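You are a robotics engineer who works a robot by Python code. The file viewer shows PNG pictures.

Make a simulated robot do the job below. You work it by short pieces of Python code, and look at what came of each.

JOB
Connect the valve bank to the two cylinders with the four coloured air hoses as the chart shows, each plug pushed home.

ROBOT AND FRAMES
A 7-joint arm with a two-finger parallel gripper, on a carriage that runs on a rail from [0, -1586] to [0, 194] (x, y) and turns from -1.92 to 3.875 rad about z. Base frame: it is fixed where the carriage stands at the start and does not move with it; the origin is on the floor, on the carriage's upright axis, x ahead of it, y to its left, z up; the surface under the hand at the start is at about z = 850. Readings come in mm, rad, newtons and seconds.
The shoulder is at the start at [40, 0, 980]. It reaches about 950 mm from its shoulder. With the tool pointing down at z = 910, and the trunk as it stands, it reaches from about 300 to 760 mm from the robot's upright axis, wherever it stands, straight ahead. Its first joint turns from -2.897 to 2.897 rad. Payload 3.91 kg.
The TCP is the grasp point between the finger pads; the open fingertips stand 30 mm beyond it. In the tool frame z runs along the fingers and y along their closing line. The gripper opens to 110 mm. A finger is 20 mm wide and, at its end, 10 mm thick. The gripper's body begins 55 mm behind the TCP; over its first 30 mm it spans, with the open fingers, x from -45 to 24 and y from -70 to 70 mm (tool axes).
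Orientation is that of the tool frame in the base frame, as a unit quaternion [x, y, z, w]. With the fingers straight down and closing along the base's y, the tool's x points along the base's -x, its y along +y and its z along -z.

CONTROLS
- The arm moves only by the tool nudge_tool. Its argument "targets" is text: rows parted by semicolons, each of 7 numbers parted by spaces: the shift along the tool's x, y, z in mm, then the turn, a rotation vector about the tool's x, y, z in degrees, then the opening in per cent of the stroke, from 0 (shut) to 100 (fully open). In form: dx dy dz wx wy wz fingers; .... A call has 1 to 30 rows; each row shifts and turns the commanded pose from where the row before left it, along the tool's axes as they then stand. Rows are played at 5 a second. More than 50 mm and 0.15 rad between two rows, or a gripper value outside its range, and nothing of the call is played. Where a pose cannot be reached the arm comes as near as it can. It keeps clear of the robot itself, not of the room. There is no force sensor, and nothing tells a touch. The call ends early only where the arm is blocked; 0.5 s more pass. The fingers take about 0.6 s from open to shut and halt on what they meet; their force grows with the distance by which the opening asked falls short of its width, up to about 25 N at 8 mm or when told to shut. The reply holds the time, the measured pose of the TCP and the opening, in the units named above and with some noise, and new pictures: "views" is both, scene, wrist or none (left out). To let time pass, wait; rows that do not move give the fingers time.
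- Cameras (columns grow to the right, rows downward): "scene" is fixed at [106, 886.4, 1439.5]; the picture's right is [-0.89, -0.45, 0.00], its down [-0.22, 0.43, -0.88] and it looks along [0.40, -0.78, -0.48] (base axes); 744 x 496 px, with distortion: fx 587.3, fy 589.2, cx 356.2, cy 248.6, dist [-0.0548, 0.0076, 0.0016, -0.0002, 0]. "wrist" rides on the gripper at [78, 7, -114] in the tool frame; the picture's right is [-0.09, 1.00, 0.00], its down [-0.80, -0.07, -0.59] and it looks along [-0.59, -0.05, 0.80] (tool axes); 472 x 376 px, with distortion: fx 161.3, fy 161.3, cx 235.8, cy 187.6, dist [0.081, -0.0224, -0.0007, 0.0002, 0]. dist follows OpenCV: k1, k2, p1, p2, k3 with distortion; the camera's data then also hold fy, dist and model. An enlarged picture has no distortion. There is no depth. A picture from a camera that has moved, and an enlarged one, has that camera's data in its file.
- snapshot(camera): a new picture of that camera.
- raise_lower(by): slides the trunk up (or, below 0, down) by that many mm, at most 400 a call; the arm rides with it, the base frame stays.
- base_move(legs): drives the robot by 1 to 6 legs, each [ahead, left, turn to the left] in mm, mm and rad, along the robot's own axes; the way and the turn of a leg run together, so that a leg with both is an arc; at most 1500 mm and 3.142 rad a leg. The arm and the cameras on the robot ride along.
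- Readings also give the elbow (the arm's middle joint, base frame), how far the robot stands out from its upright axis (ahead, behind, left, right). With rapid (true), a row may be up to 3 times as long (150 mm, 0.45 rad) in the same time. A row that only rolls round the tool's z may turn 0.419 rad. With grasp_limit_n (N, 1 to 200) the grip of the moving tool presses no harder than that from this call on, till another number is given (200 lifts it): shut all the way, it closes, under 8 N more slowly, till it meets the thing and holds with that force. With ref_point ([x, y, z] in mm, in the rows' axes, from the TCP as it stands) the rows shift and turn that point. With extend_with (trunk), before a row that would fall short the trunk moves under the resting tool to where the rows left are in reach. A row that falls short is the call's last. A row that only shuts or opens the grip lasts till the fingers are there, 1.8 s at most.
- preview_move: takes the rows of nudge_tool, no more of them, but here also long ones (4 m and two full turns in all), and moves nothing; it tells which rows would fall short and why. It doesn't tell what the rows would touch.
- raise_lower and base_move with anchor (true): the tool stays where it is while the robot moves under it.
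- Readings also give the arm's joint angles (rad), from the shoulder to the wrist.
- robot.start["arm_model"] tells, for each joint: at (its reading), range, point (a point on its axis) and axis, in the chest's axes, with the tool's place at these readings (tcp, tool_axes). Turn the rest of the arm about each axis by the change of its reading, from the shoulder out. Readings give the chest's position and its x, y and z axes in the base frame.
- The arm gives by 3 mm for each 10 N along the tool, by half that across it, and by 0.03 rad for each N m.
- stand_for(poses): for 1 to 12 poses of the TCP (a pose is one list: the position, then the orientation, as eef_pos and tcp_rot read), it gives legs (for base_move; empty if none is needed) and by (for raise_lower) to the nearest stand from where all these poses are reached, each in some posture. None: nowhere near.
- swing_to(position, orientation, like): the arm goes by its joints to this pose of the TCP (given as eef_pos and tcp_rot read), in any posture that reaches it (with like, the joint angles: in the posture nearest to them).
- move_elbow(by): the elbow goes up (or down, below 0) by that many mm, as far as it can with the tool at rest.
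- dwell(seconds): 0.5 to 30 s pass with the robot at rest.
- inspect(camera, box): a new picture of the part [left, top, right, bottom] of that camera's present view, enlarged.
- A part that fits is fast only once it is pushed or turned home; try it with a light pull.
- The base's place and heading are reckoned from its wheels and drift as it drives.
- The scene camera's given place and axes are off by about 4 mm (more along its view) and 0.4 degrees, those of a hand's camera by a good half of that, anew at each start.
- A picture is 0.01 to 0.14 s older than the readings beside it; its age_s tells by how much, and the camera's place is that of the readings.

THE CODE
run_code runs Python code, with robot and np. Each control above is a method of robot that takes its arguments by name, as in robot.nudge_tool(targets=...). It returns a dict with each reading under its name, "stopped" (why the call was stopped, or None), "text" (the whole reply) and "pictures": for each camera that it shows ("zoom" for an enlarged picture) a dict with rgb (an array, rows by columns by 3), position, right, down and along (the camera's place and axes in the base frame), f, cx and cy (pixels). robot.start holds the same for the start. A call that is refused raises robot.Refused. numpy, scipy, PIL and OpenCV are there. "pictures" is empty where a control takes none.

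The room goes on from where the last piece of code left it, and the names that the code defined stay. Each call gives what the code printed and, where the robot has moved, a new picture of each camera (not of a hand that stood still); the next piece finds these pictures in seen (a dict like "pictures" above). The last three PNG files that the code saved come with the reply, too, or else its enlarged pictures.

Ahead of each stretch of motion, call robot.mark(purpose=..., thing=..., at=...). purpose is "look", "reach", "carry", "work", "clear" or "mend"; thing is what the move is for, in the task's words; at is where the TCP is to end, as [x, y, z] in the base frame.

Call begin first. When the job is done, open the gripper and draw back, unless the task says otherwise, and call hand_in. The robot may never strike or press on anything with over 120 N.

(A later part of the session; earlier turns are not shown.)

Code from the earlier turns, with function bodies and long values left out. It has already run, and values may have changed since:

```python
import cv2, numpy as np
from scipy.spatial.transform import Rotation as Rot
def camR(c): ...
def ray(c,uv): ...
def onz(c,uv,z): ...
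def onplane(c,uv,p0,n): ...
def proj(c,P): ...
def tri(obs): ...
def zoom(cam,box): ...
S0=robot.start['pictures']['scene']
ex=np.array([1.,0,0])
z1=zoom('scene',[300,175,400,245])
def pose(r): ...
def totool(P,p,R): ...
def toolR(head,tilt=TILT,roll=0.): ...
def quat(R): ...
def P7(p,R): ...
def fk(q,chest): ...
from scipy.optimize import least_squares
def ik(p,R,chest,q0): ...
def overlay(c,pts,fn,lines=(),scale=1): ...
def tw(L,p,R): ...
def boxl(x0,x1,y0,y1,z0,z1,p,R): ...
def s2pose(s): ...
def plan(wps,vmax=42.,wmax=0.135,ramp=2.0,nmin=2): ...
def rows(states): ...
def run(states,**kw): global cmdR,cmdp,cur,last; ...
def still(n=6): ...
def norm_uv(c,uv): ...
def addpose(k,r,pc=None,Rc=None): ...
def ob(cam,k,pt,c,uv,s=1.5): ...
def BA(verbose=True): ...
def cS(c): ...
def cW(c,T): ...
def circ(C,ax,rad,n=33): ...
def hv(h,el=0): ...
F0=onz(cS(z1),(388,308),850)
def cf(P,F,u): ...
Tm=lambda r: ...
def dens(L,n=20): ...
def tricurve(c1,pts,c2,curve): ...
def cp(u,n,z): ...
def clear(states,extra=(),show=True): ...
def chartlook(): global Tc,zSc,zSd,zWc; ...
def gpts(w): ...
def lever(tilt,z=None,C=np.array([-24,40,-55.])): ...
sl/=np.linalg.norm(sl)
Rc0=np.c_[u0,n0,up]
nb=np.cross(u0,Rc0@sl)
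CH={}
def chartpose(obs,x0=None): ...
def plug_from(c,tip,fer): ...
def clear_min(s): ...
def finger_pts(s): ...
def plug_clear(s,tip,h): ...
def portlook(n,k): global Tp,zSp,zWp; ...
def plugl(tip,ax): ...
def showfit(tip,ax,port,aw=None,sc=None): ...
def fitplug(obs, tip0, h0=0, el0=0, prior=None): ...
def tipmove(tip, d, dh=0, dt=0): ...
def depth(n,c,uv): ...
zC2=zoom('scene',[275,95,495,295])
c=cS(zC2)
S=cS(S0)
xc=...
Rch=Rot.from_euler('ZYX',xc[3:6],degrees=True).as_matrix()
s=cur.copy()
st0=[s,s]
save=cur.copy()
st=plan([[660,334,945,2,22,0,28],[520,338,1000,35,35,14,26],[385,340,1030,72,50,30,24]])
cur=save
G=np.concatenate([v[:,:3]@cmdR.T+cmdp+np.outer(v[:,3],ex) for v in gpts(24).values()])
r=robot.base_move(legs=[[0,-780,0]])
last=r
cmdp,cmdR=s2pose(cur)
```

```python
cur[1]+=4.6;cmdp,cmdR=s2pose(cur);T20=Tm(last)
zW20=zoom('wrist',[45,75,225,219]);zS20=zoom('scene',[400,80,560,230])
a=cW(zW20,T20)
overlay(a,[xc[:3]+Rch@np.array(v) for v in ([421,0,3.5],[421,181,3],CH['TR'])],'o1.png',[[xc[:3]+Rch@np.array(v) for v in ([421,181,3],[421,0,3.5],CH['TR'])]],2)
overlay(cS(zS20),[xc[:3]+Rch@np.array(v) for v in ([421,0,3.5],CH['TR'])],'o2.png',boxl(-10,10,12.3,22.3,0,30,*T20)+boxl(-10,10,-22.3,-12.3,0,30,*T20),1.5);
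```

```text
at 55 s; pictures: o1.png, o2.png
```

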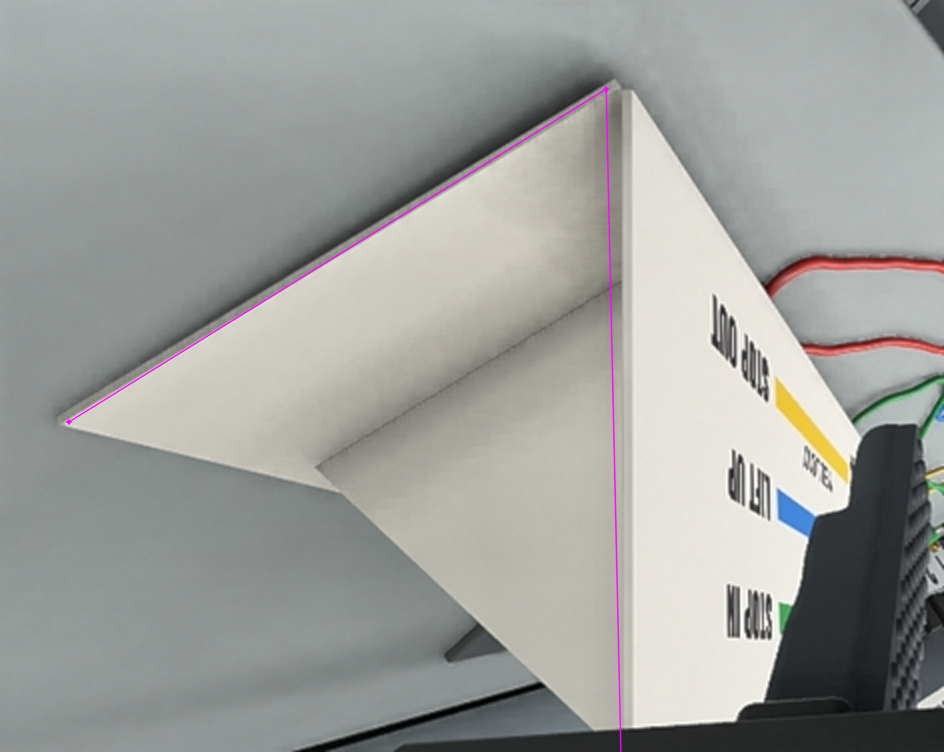

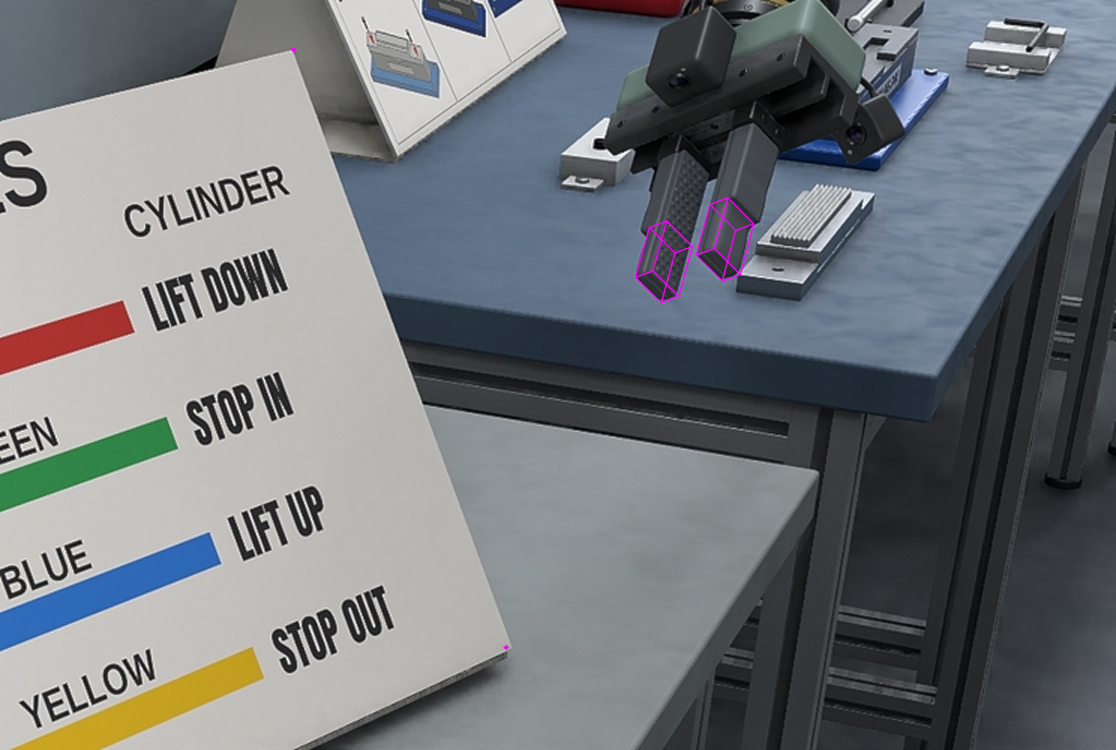

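```python
Cn,e=tri([(a,(316,45)),(cS(zS20),(339,432))]);print(Cn,e,xc[:3]+Rch@[421,0,3.5])
print(onz(a,(31,211),853.5))
def chartpose2(obs,x0):
    def f(x):
        R=Rot.from_euler('ZYX',x[3:6],degrees=True).as_matrix()
        return np.concatenate([(proj(c,x[:3]+R@np.array(CH[n]))-uv) for c,n,uv in obs])
    s=least_squares(f,x0);print('chart F',s.x[:3],'yaw,pitch,roll',s.x[3:],'res',s.fun.round(0));return s.x
CH['BR2']=[423,0,3.5];CH['BK']=[421,181,3]
c=cS(zC2)
xc2=chartpose2([(c,'TL',(111,75)),(c,'BR',(587,287)),(c,'BL',(253,440)),(c,'yTL',(297,356)),(c,'yBR',(462,302)),(c,'bTL',(271,293)),(c,'bBR',(441,244)),(cS(zS20),'TR',(195,34)),(a,'BR2',(316,45)),(a,'BK',(31,211))],xc)
Rch=Rot.from_euler('ZYX',xc2[3:6],degrees=True).as_matrix()
uc=Rch[:,0];sv=Rch@sl;mv=np.cross(sv,uc);mv*=np.sign(mv[2]);print(uc,sv,mv)
Gp=Cn-uc*22+sv*30-mv*1.5;print('grip',Gp)
hd=xc2[3]+180;ro=np.degrees(np.arccos(sv[2]));print(hd,ro,toolR(hd,50,ro)[:,1])
zt=toolR(hd,50,ro)[:,2]
pre=Gp-zt*50;print(pre)
st=plan([list(pre)+[hd,50,ro,30]]);print(robot.preview_move(targets=rows(st))['text']);clear(st)
r=run(st)
T21=Tm(last);zW21=zoom('wrist',[160,90,320,218]);zS21=zoom('scene',[420,130,540,230])
```

```text
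[ 430.76 -358.34  861.6 ] [array([-0.4,  1.3]), array([0.9, 0.6])] [ 434.5  -364.19  859.51]
[ 607.32 -425.75  853.5 ]
chart F [579.18  31.15 854.49] yaw,pitch,roll [-110.56   -0.61   -1.78] res [-3.  1.  3. -3.  0. -1. -2. -1.  2. -0. -2.  1.  1. -0.  1. -3. -7. -2.  5. -3.]
[-0.35 -0.94  0.01] [ 0.49 -0.17  0.85] [-0.8   0.3   0.52]
grip [ 454.42 -343.44  886.18]
69.43804504648706 31.439018863671247 [-0.8   0.3   0.52]
[ 456.67 -385.19  913.6 ]
every row is in reach
{'rail': (383.6, 5), 'table': (63.9, 5), 'body': (394.7, 5), 'bump': (378.4, 5), 'fingers': (355.4, 5), 'cam': (493.1, 5), 'flange': (410.6, 5), 'wrist': (442.8, 5)}
n 6 t 57.1 stopped None pinch [ 457.9 -386.5  914.1] err [ 1.2 -1.3  0.6] rot [-0.33 -0.39  0.02] w 29.5 q [-0.007, 0.417, 0.093, 2.098, 1.201, 1.058, -1.738] chest [-0.3, -614.7, 979.8]
at 57 s; pictures: scene, wrist, 154_zoom.png, 155_zoom.png
```

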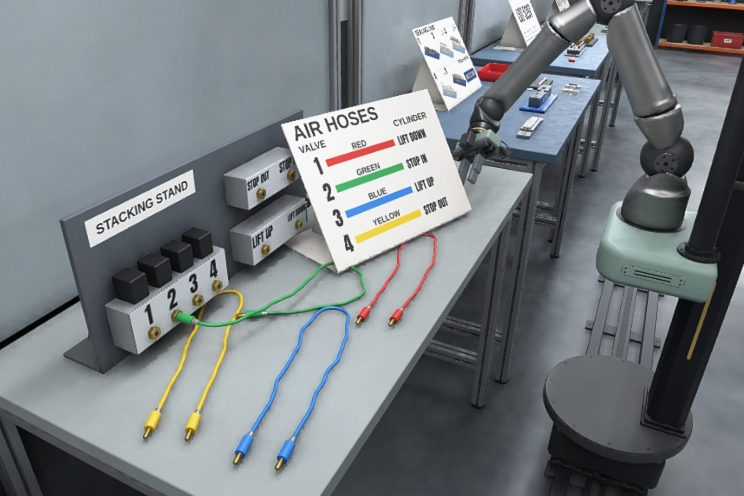

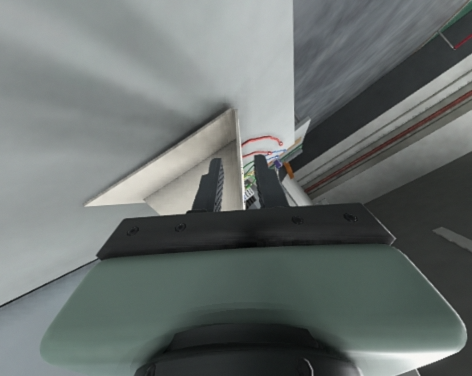

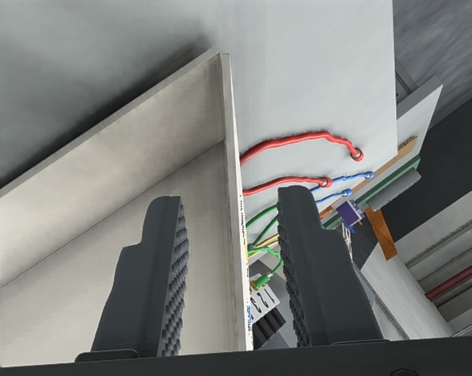

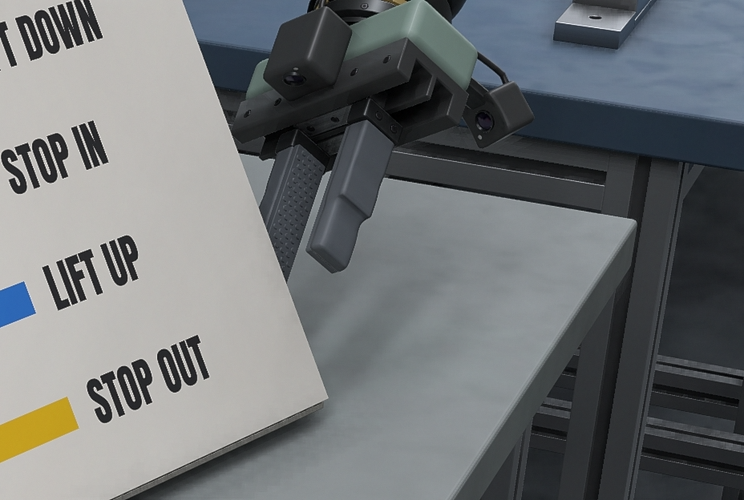

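```python
Cn2,e=tri([(cW(zW21,T21),(229,54)),(cS(zS21),(328,399))]);print(Cn2,e)
Gp=Cn2-uc*22+sv*30-mv*1.5;print(Gp)
st=plan([list(Gp)+[hd,50,ro,18]],vmax=20);clear(st)
r=run(st)
s=cur.copy();s[6]=0
r=run([s])
zW22=zoom('wrist',[160,110,320,238]);zS22=zoom('scene',[420,130,540,230])
```

```text
[ 429.87 -358.29  861.67] [array([ 0.1, -0.1]), array([-0.1, -0. ])]
[ 453.54 -343.39  886.25]
{'rail': (353.2, 4), 'table': (36.6, 4), 'body': (363.9, 4), 'bump': (350.0, 4), 'fingers': (335.1, 4), 'cam': (464.0, 4), 'flange': (380.3, 4), 'wrist': (411.5, 4)}
n 5 t 58.8 stopped None pinch [ 453.6 -345.2  888.6] err [-0.1 -1.7  2.6] rot [-0.45 -0.36 -0.14] w 17.5 q [-0.063, 0.48, 0.141, 2.1, 1.288, 0.962, -1.78] chest [-0.3, -614.7, 979.8]
n 1 t 59.1 stopped None pinch [ 453.  -344.8  888.9] err [-0.5 -1.4  2.8] rot [-0.12 -0.3   0.29] w 2.9 q [-0.063, 0.482, 0.143, 2.098, 1.285, 0.967, -1.78] chest [-0.3, -614.8, 979.8]
at 59 s; pictures: scene, wrist, 159_zoom.png, 160_zoom.png
```

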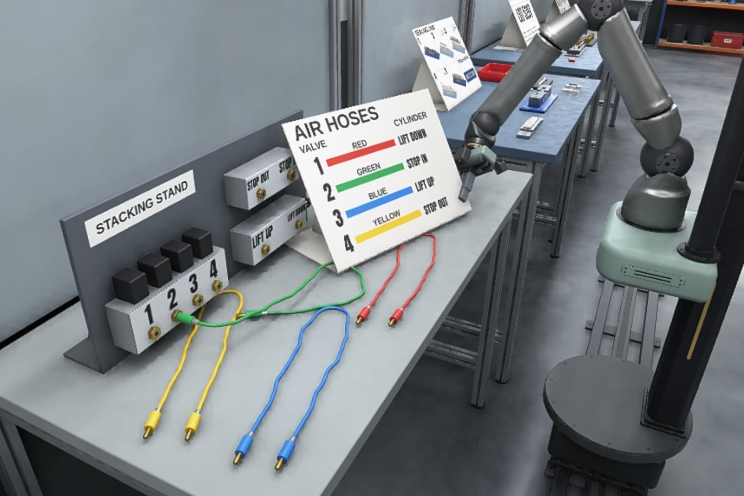

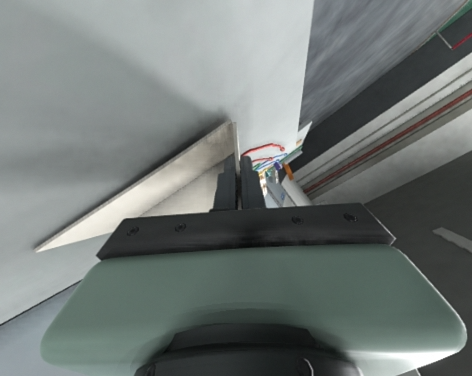

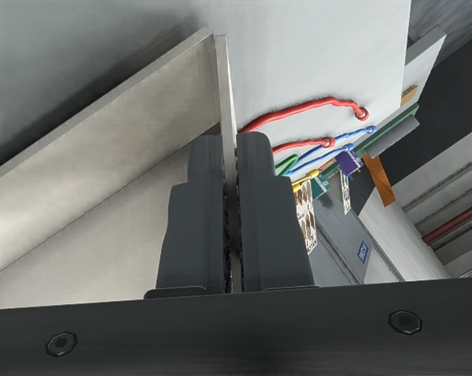

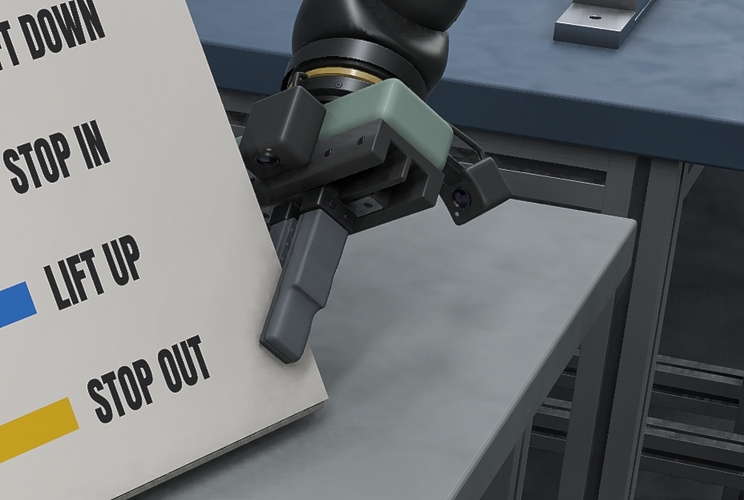

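```python
Fc=np.array([579.,31.3,854.5]);yawc=hd-180
REL=Rot.from_euler('z',-yawc,degrees=True).apply(cur[:3]-Fc);print(REL)
def chartstate(Fx,Fy,yaw,dz=0,roll=None):
    s=cur.copy();s[:3]=np.array([Fx,Fy,854.5+dz])+Rot.from_euler('z',yaw,degrees=True).apply(REL);s[3]=yaw+180
    if roll is not None:s[5]=roll
    return s
st=plan([chartstate(566,-15,-103,3)],vmax=12,wmax=0.03)
robot.mark(purpose='mend',thing='chart, drawn off the green hose',at=list(s2pose(st[-1])[0]))
print(robot.preview_move(targets=rows(st))['text'])
r=run(st)
def hoselook():
    global zH,zH2
    zH=zoom('scene',[160,200,460,360]);zH2=zoom('scene',[300,205,410,285])
hoselook()
```

```text
[394.89  14.13  31.75]
every row is in reach
n 8 t 61.4 stopped None pinch [ 493.1 -394.3  889.9] err [2.1 8.6 0.6] rot [ 0.16 -0.02 -0.19] w 2.7 q [0.012, 0.574, 0.091, 1.909, 1.075, 1.157, -1.737] chest [0.3, -612.8, 979.6]
at 62 s; pictures: scene, wrist, 164_zoom.png, 165_zoom.png
```

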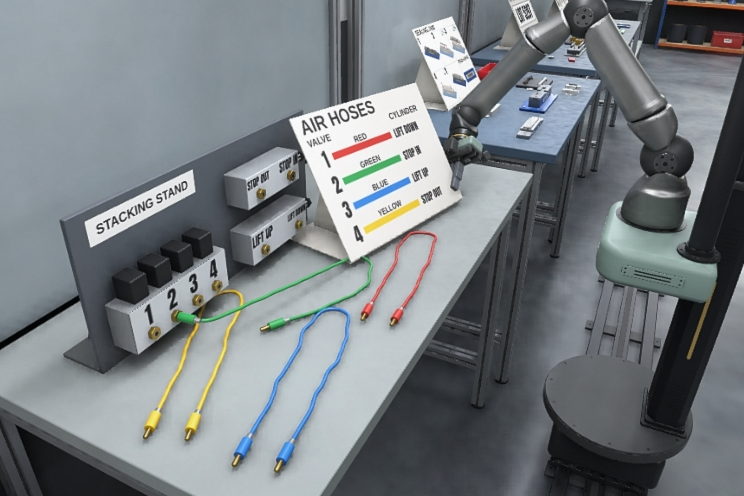

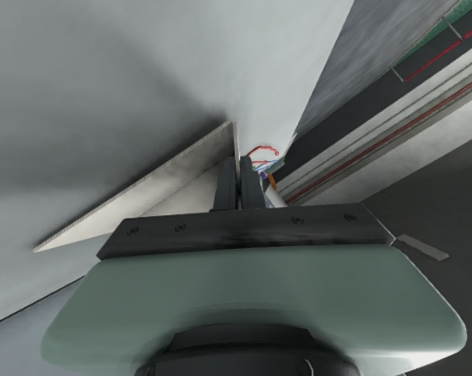

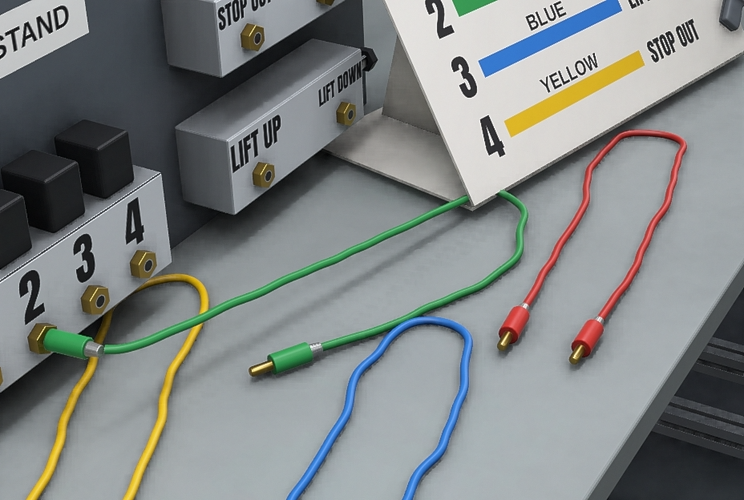

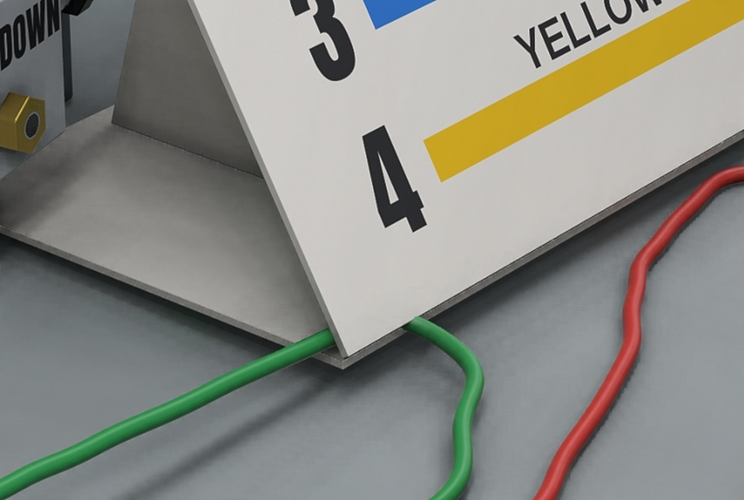

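```python
zH3=zoom('scene',[280,70,480,270]);zH4=zoom('scene',[335,240,395,280]);zV2=zoom('scene',[160,295,240,349])
```

```text
at 62 s; pictures: 167_zoom.png, 168_zoom.png, 169_zoom.png
```

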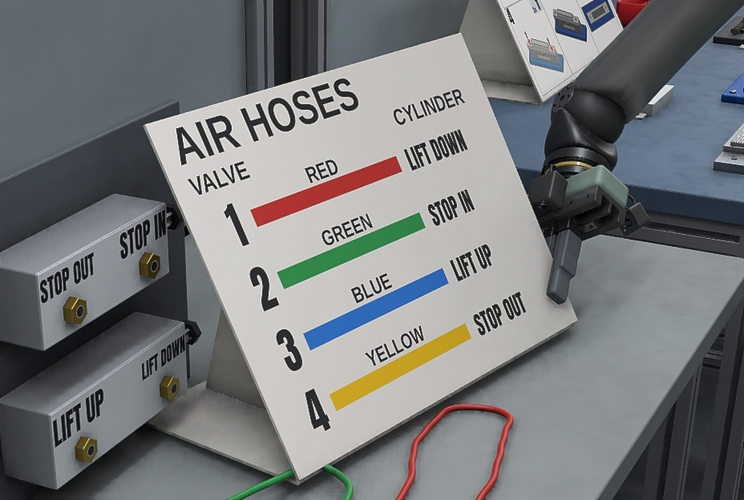

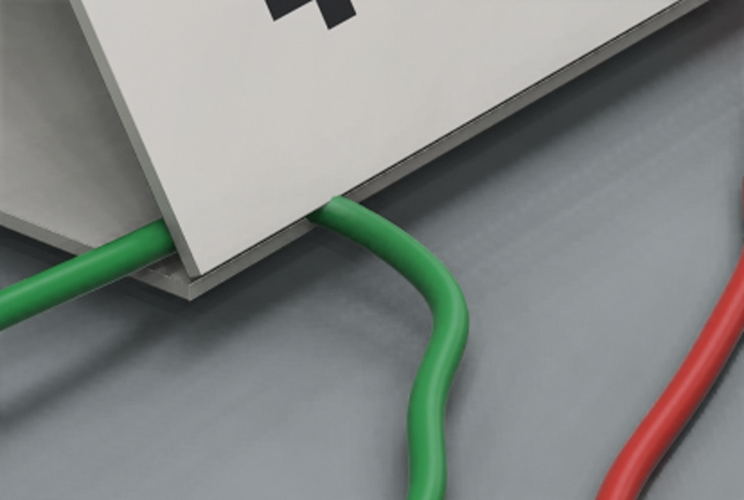

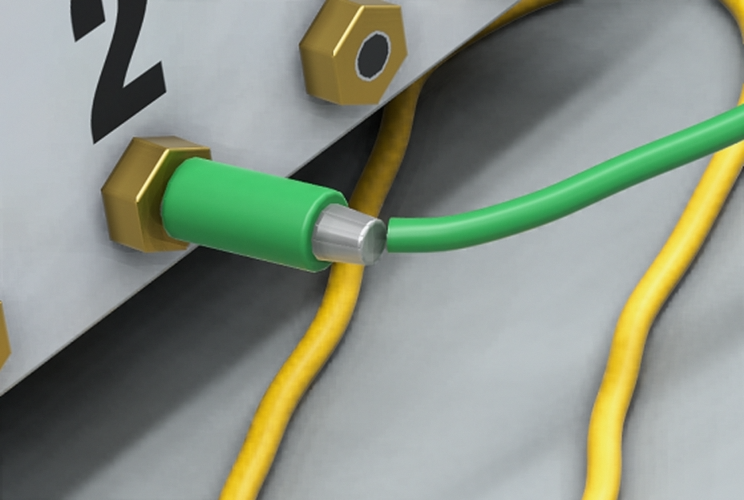

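```python
c=cS(zH3)
CH['BL']=np.array([1.,0.3,4.]);CH['F']=np.array([0,0,0.])
xc3=chartpose2([(c,'TL',(145,124)),(c,'TR',(460,33)),(c,'BR',(577,319)),(cS(zH4),'BL',(200,277)),(c,'yTL',(330,395)),(c,'yBR',(471,338)),(c,'bTL',(304,334)),(c,'bBR',(449,284))],xc2)
R3=Rot.from_euler('ZYX',xc3[3:6],degrees=True).as_matrix()
def inchart(c,uv,x=None):
    x=xc3 if x is None else x;R=Rot.from_euler('ZYX',x[3:6],degrees=True).as_matrix()
    return R.T@(onplane(cS(c),uv,x[:3]+R@[0,0,3.6],R@np.cross([1,0,0],sl))-x[:3])
print(inchart(zH4,(200,277)),inchart(zH4,(322,208)),inchart(zH4,(335,197)),inchart(zH4,(308,217)))
print('first picture',Rc0.T@(onplane(cS(z1),(438,266),F0+[0,0,3.6],nb)-F0),Rc0.T@(onplane(cS(z1),(391,299),F0+[0,0,3.6],nb)-F0))
```

```text
chart F [564.81  -1.69 861.74] yaw,pitch,roll [-102.68    0.3    -1.26] res [-0. -0. -0. -1. -1.  0. -0. -0.  1. -0.  1.  1. -0.  2. -0. -0.]
[0.94 0.22 3.98] [31.2   0.04  3.66] [34.81  0.27  4.08] [27.58 -0.02  3.57]
first picture [31.21 -0.57  2.6 ] [ 1.17 -0.43  2.85]
at 62 s; pictures: none, as the robot has not moved
```

```python
r=robot.dwell(seconds=4);print(pose(r)[0]-cmdp)
zH4=zoom('scene',[335,240,395,280]);zW23=zoom('wrist',[160,110,320,238])
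c=cS(zH4)
for uv in [(335,215),(400,255),(450,305),(440,360),(425,430)]:
    print(uv,[ (R3.T@(onz(c,uv,z)-xc3[:3])).round(0) for z in (853,858,863)])
```

```text
[1.53 6.17 0.26]
(335, 215) [array([48., 11., -8.]), array([41.,  5., -3.]), array([34., -0.,  1.])]
(400, 255) [array([44., -6., -9.]), array([ 37., -11.,  -4.]), array([ 30., -17.,   1.])]
(450, 305) [array([ 37., -22.,  -9.]), array([ 30., -27.,  -4.]), array([ 23., -33.,   1.])]
(440, 360) [array([ 22., -31.,  -9.]), array([ 15., -37.,  -4.]), array([  9., -42.,   0.])]
(425, 430) [array([  4., -43., -10.]), array([ -3., -48.,  -5.]), array([ -9., -53.,   0.])]
at 66 s; pictures: scene, wrist, 171_zoom.png, 172_zoom.png
```

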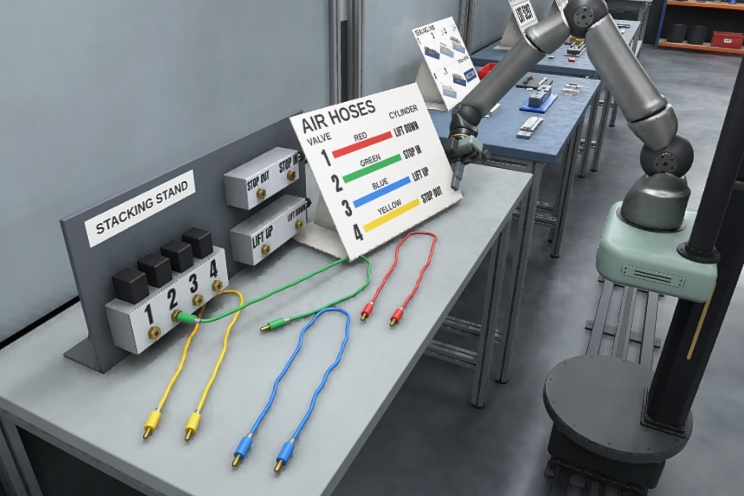

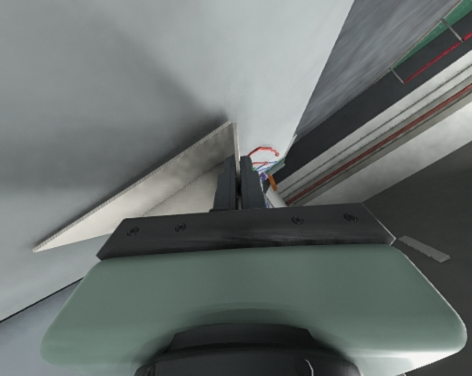

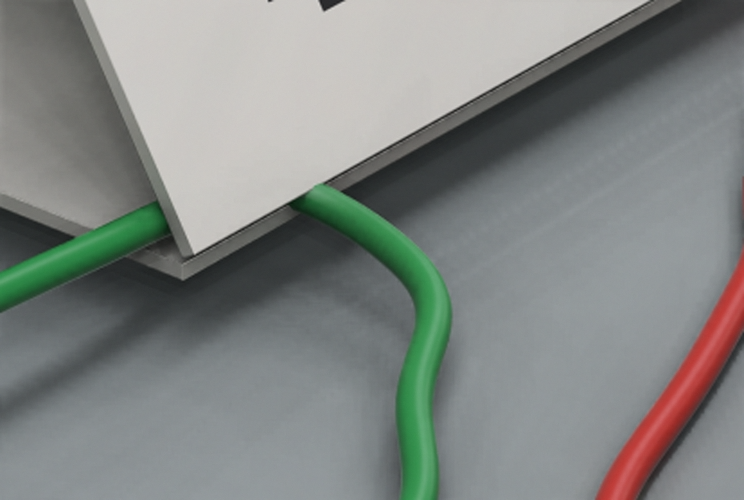

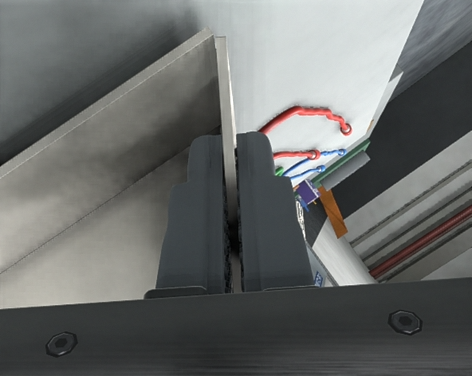

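```python
dirp=hv(-102.7)
def ease(d,n=30,dz=0):
    st=[]
    for i in range(n):
        s=cur.copy();s[:3]+=(dirp*d+[0,0,dz])*(i+1)/n;st.append(s)
    r=run(st);print('lag along pull',round(-(pose(r)[0]-cmdp)@dirp,1));return r
def elook():
    global zH4,zV2,zW23
    zH4=zoom('scene',[325,225,405,279]);zV2=zoom('scene',[160,295,240,349]);zW23=zoom('wrist',[160,110,320,238])
robot.mark(purpose='mend',thing='chart, eased off the green hose',at=list(cmdp+dirp*35))
ease(5.5,dz=-3);elook()
```

```text
n 30 t 71.6 stopped None pinch [ 492.  -402.2  886.3] err [ 2.2  6.  -0. ] rot [ 0.17 -0.14  0.03] w 2.7 q [0.021, 0.579, 0.086, 1.911, 1.066, 1.164, -1.749] chest [0.2, -613.1, 979.6]
lag along pull 6.4
at 72 s; pictures: scene, wrist, 175_zoom.png, 176_zoom.png, 177_zoom.png
```

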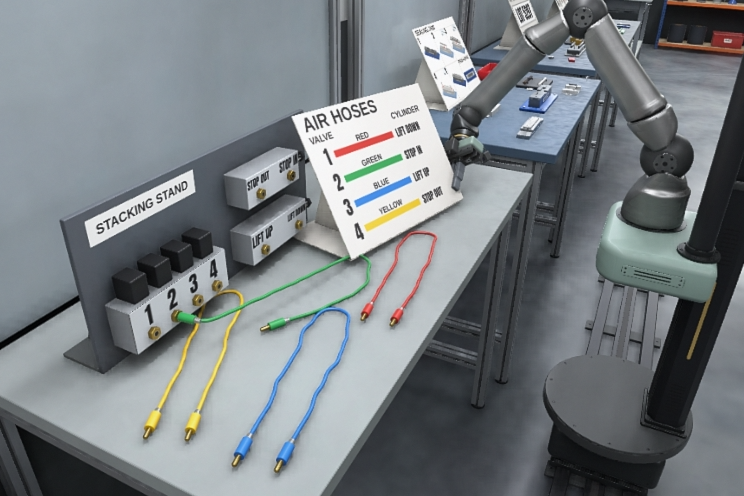

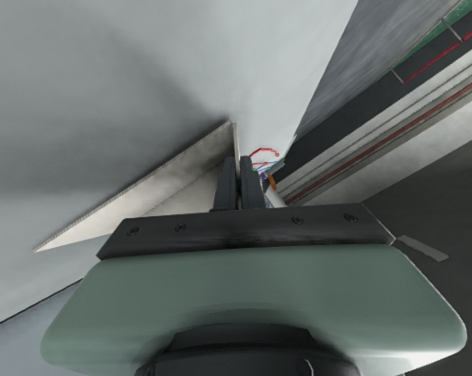

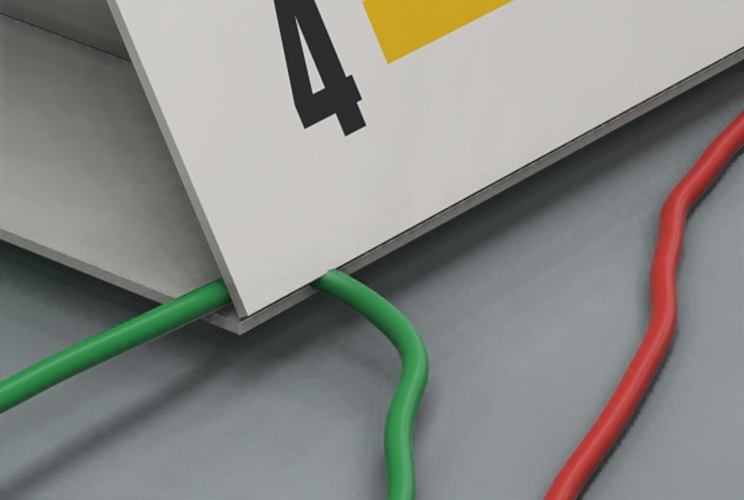

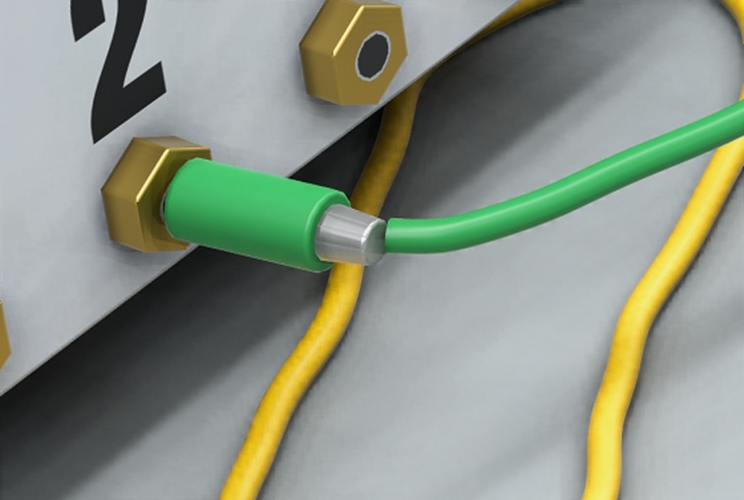

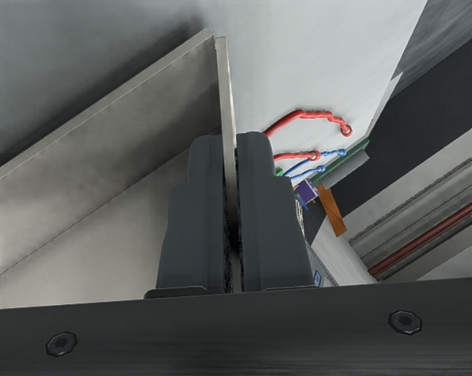

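```python
ease(9);elook()
```

```text
n 30 t 78.0 stopped None pinch [ 489.7 -408.6  885.4] err [ 1.9  8.6 -0.6] rot [-0.49 -0.24  0.02] w 2.9 q [0.03, 0.572, 0.079, 1.918, 1.052, 1.166, -1.754] chest [0.2, -612.8, 979.6]
lag along pull 8.8
at 78 s; pictures: scene, wrist, 180_zoom.png, 181_zoom.png, 182_zoom.png
```

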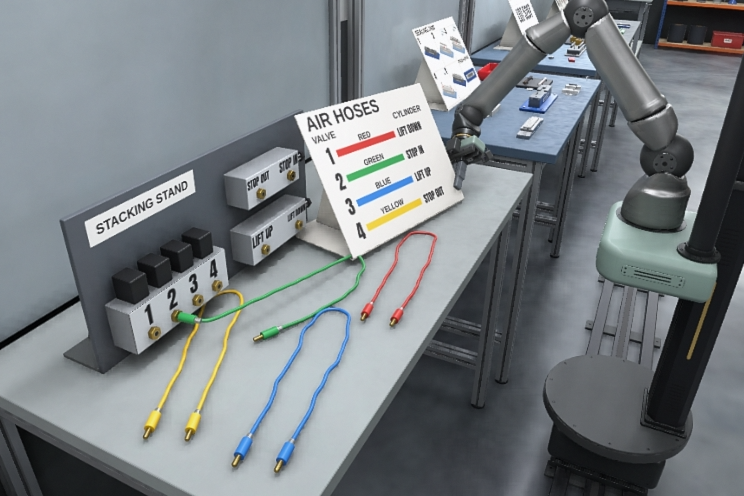

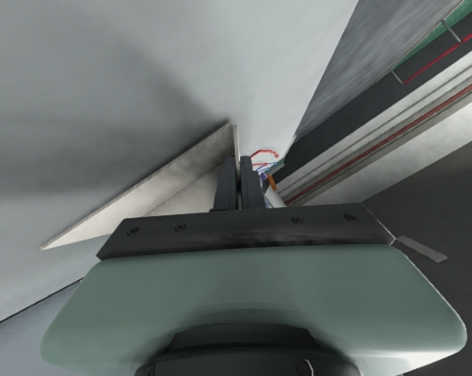

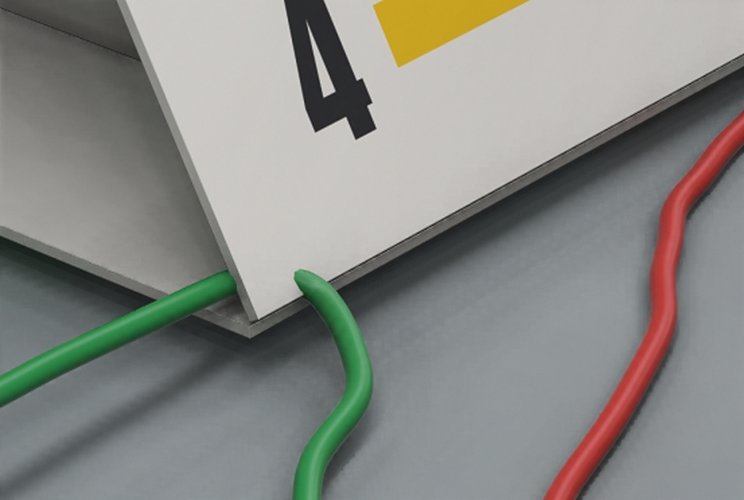

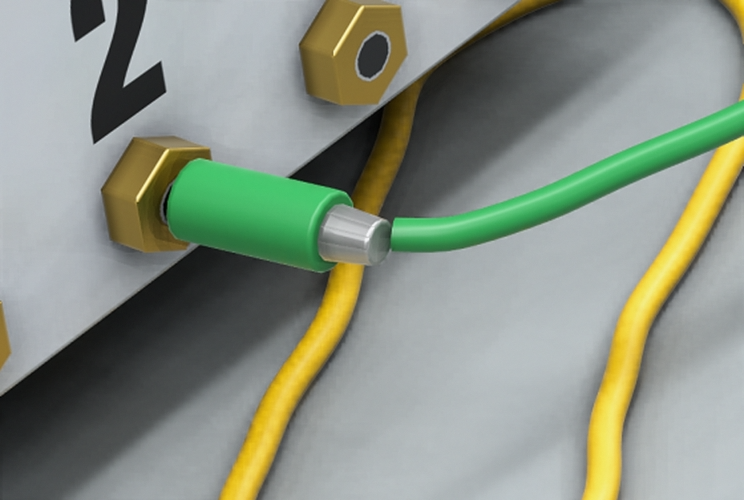

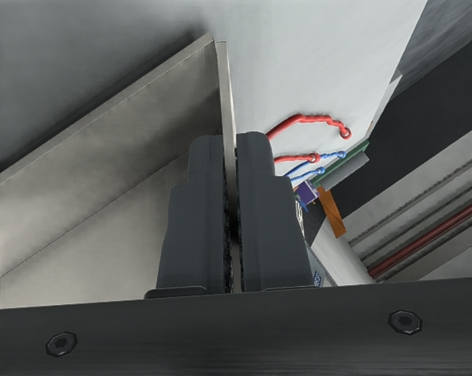

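```python
ease(9);elook()
```

```text
n 30 t 86.3 stopped None pinch [ 487.1 -418.1  885. ] err [ 1.4  7.9 -1.1] rot [-0.18 -0.49  0.51] w 2.8 q [0.045, 0.572, 0.075, 1.923, 1.042, 1.182, -1.773] chest [0.1, -613.1, 979.6]
lag along pull 8.0
at 86 s; pictures: scene, wrist, 185_zoom.png, 186_zoom.png, 187_zoom.png
```

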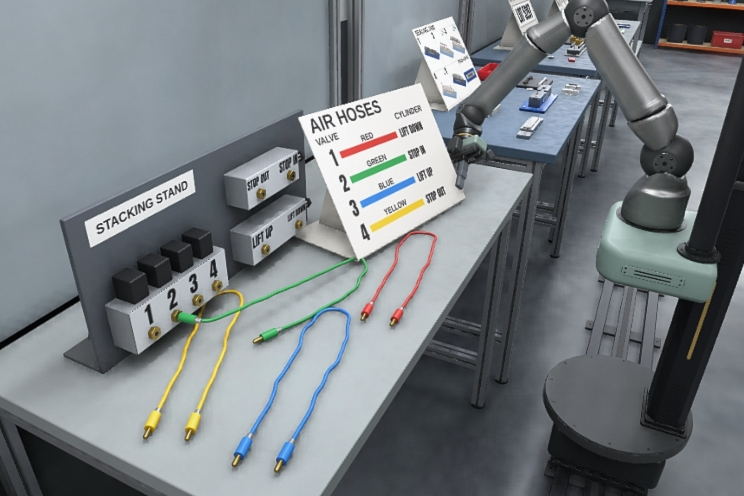

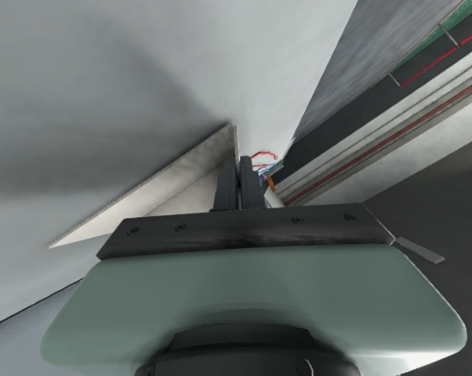

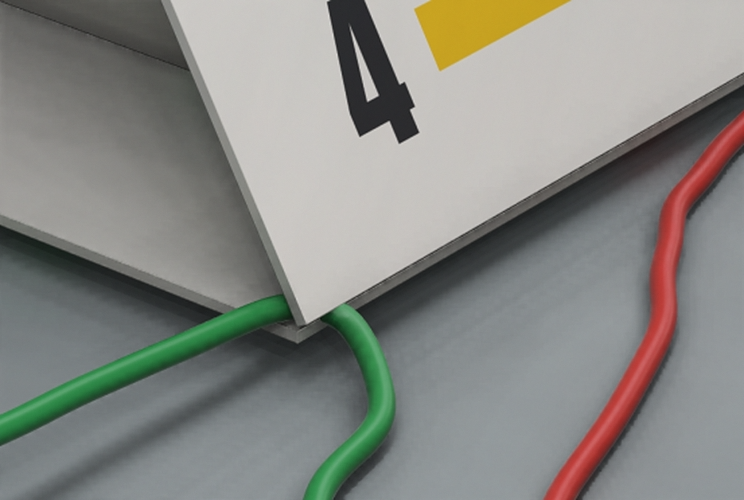

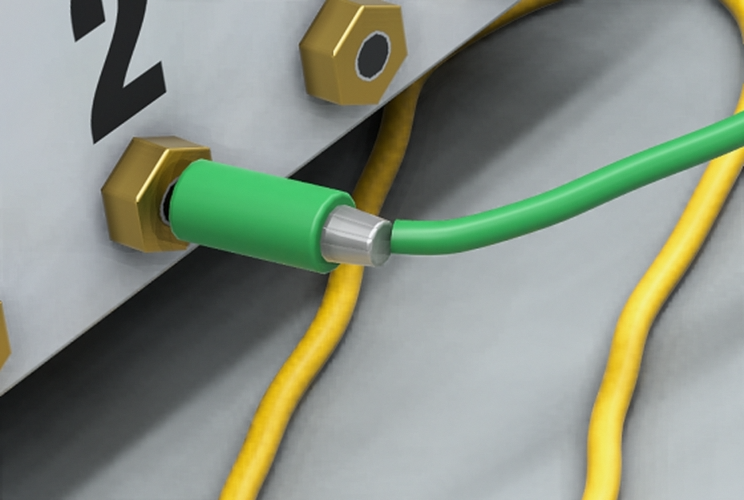

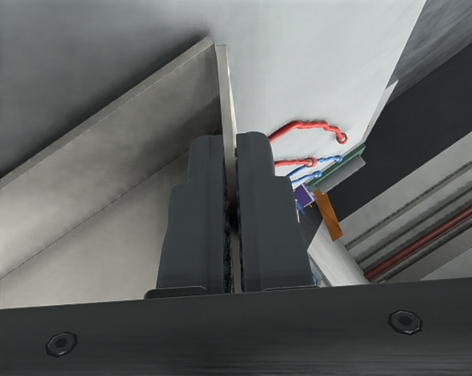

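```python
ease(9,n=25);elook()
```

```text
n 25 t 91.5 stopped None pinch [ 485.8 -425.8  885.7] err [ 2.   8.9 -0.5] rot [ 0.08 -0.58  0.39] w 2.8 q [0.059, 0.569, 0.072, 1.93, 1.035, 1.192, -1.782] chest [0.1, -613.0, 979.6]
lag along pull 9.1
at 92 s; pictures: scene, wrist, 190_zoom.png, 191_zoom.png, 192_zoom.png
```

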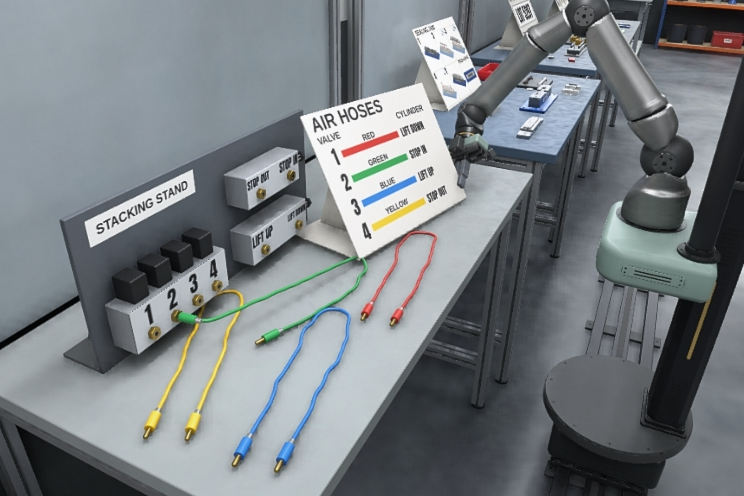

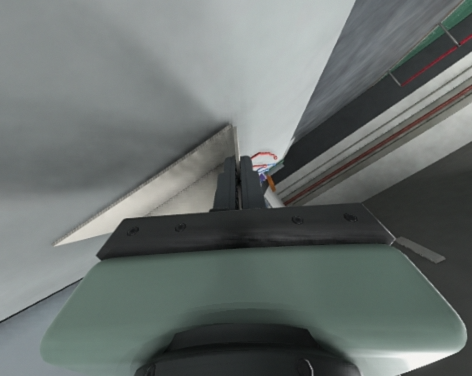

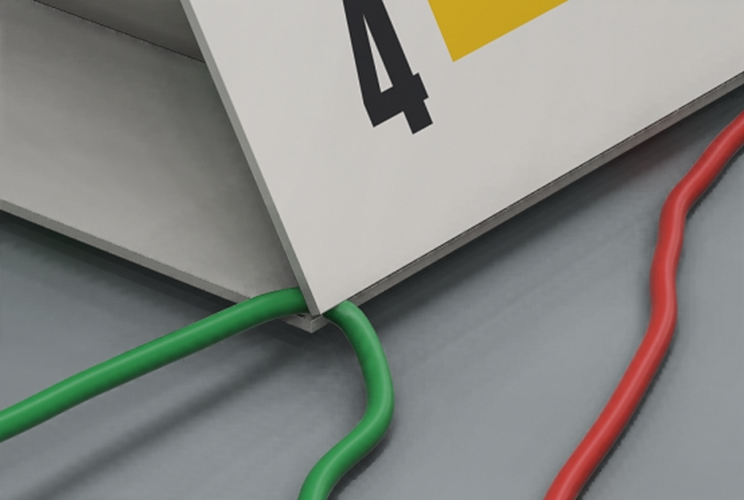

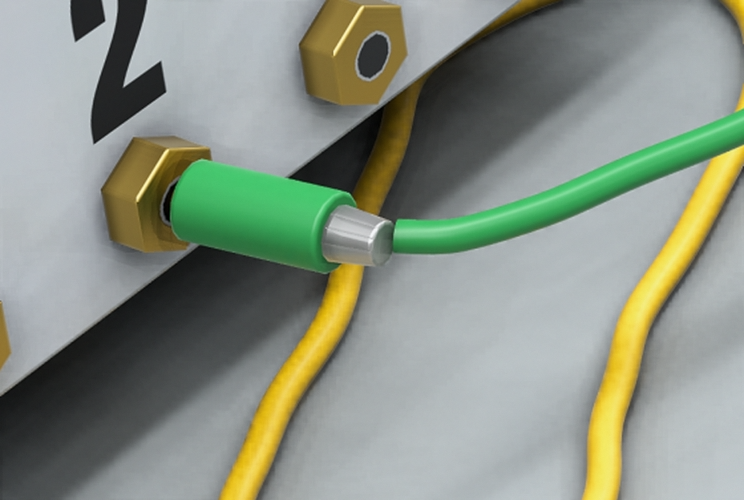

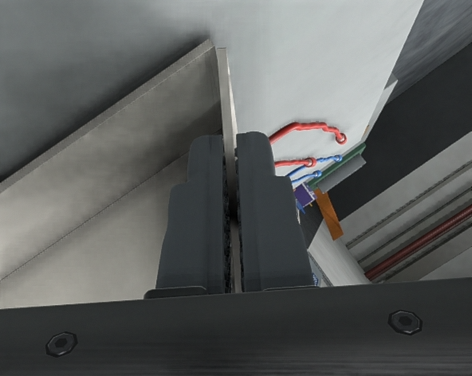

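```python
ease(7,n=22);elook()
```

```text
n 22 t 96.4 stopped None pinch [ 484.5 -433.7  885. ] err [ 2.1  7.6 -1.3] rot [ 0.46 -0.58  0.02] w 2.8 q [0.075, 0.565, 0.068, 1.941, 1.037, 1.199, -1.798] chest [0.1, -613.2, 979.6]
lag along pull 7.9
at 96 s; pictures: scene, wrist, 195_zoom.png, 196_zoom.png, 197_zoom.png
```

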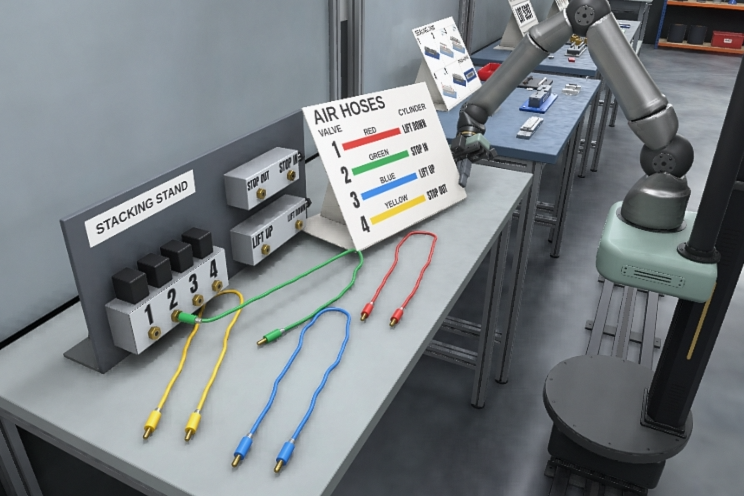

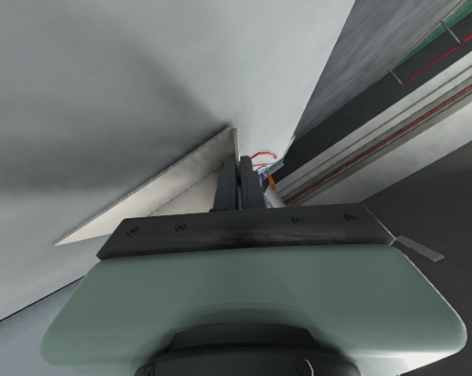

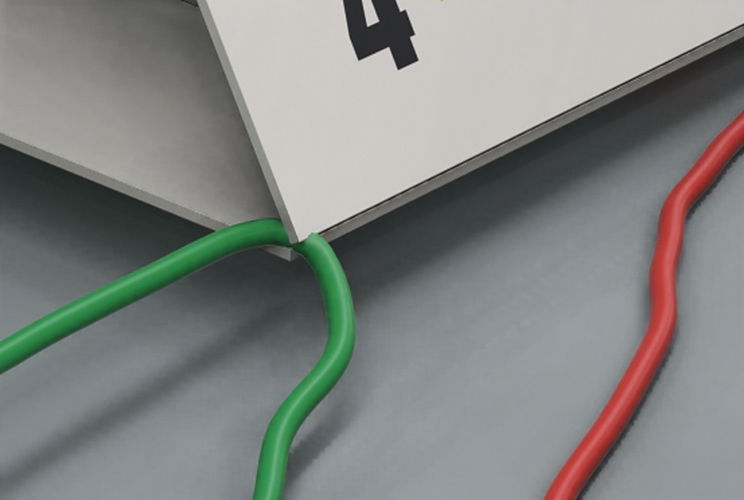

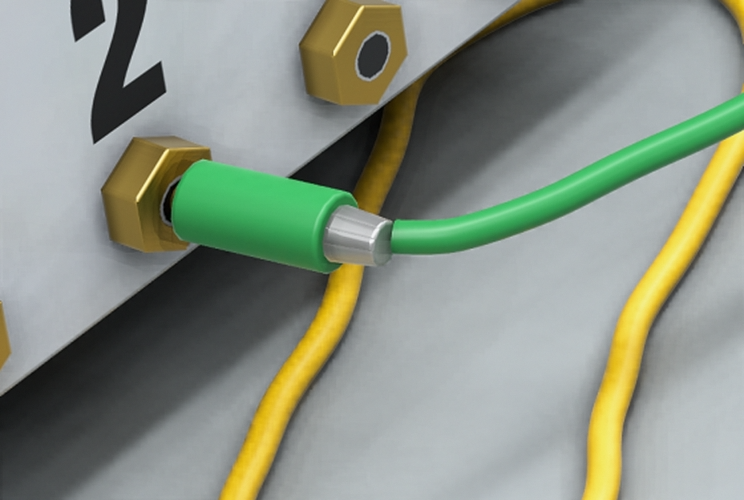

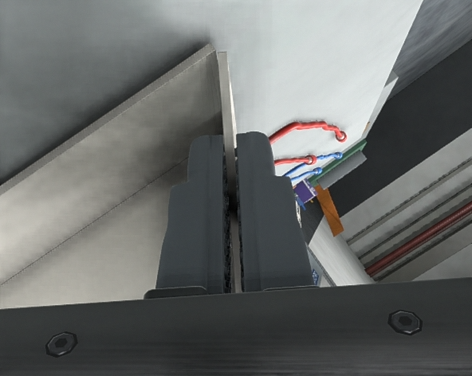

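```python
ease(6,n=16);elook()
```

```text
n 16 t 100.1 stopped None pinch [ 482.6 -436.3  886.5] err [ 1.5 11.   0.3] rot [ 0.22 -0.51 -0.05] w 2.8 q [0.079, 0.562, 0.065, 1.943, 1.031, 1.203, -1.796] chest [0.1, -612.7, 979.6]
lag along pull 11.0
at 101 s; pictures: scene, wrist, 200_zoom.png, 201_zoom.png, 202_zoom.png
```

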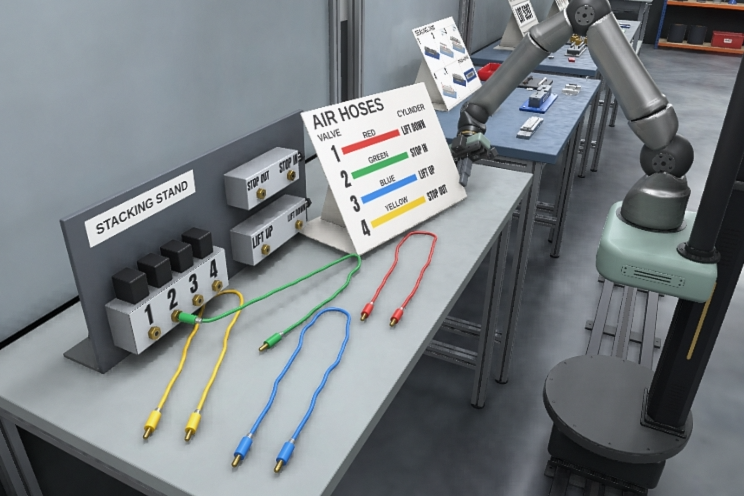

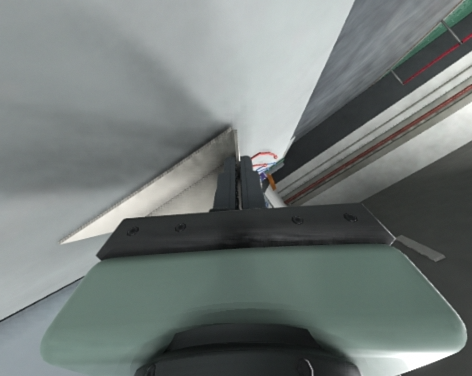

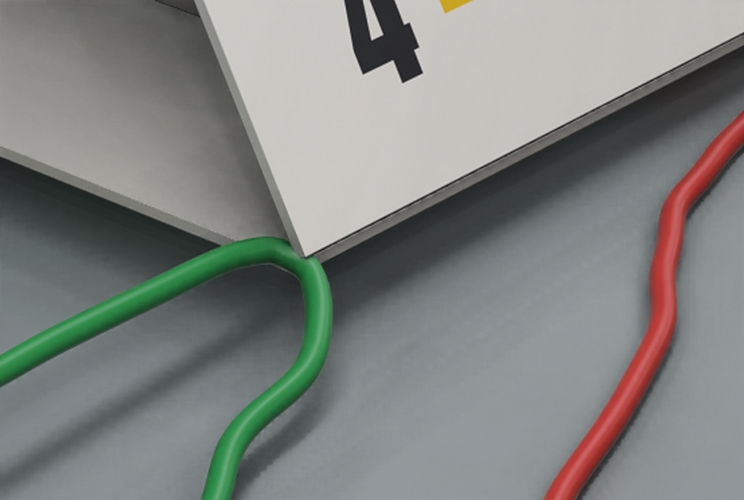

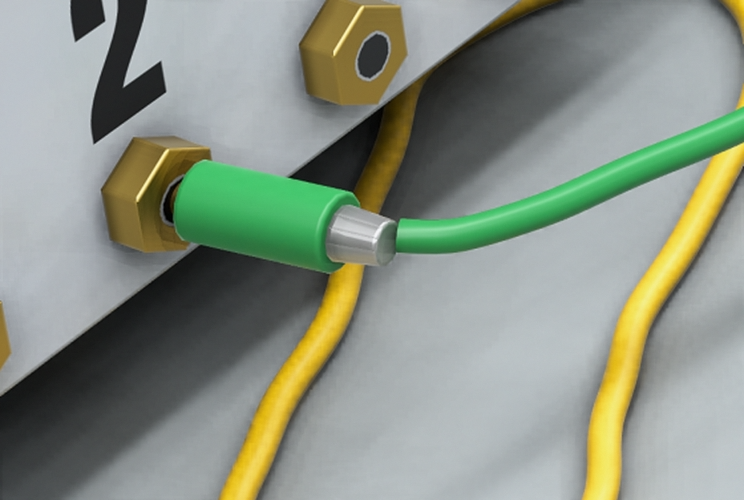

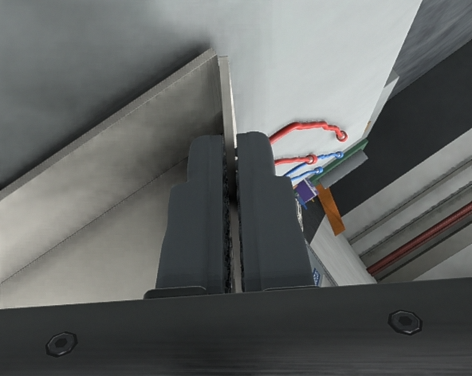

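```python
r=robot.dwell(seconds=4);print(pose(r)[0]-cmdp,'lag',-(pose(r)[0]-cmdp)@dirp);elook()
```

```text
[2.93 1.66 1.16] lag 2.261596227773439
at 107 s; pictures: scene, wrist, 205_zoom.png, 206_zoom.png, 207_zoom.png
```

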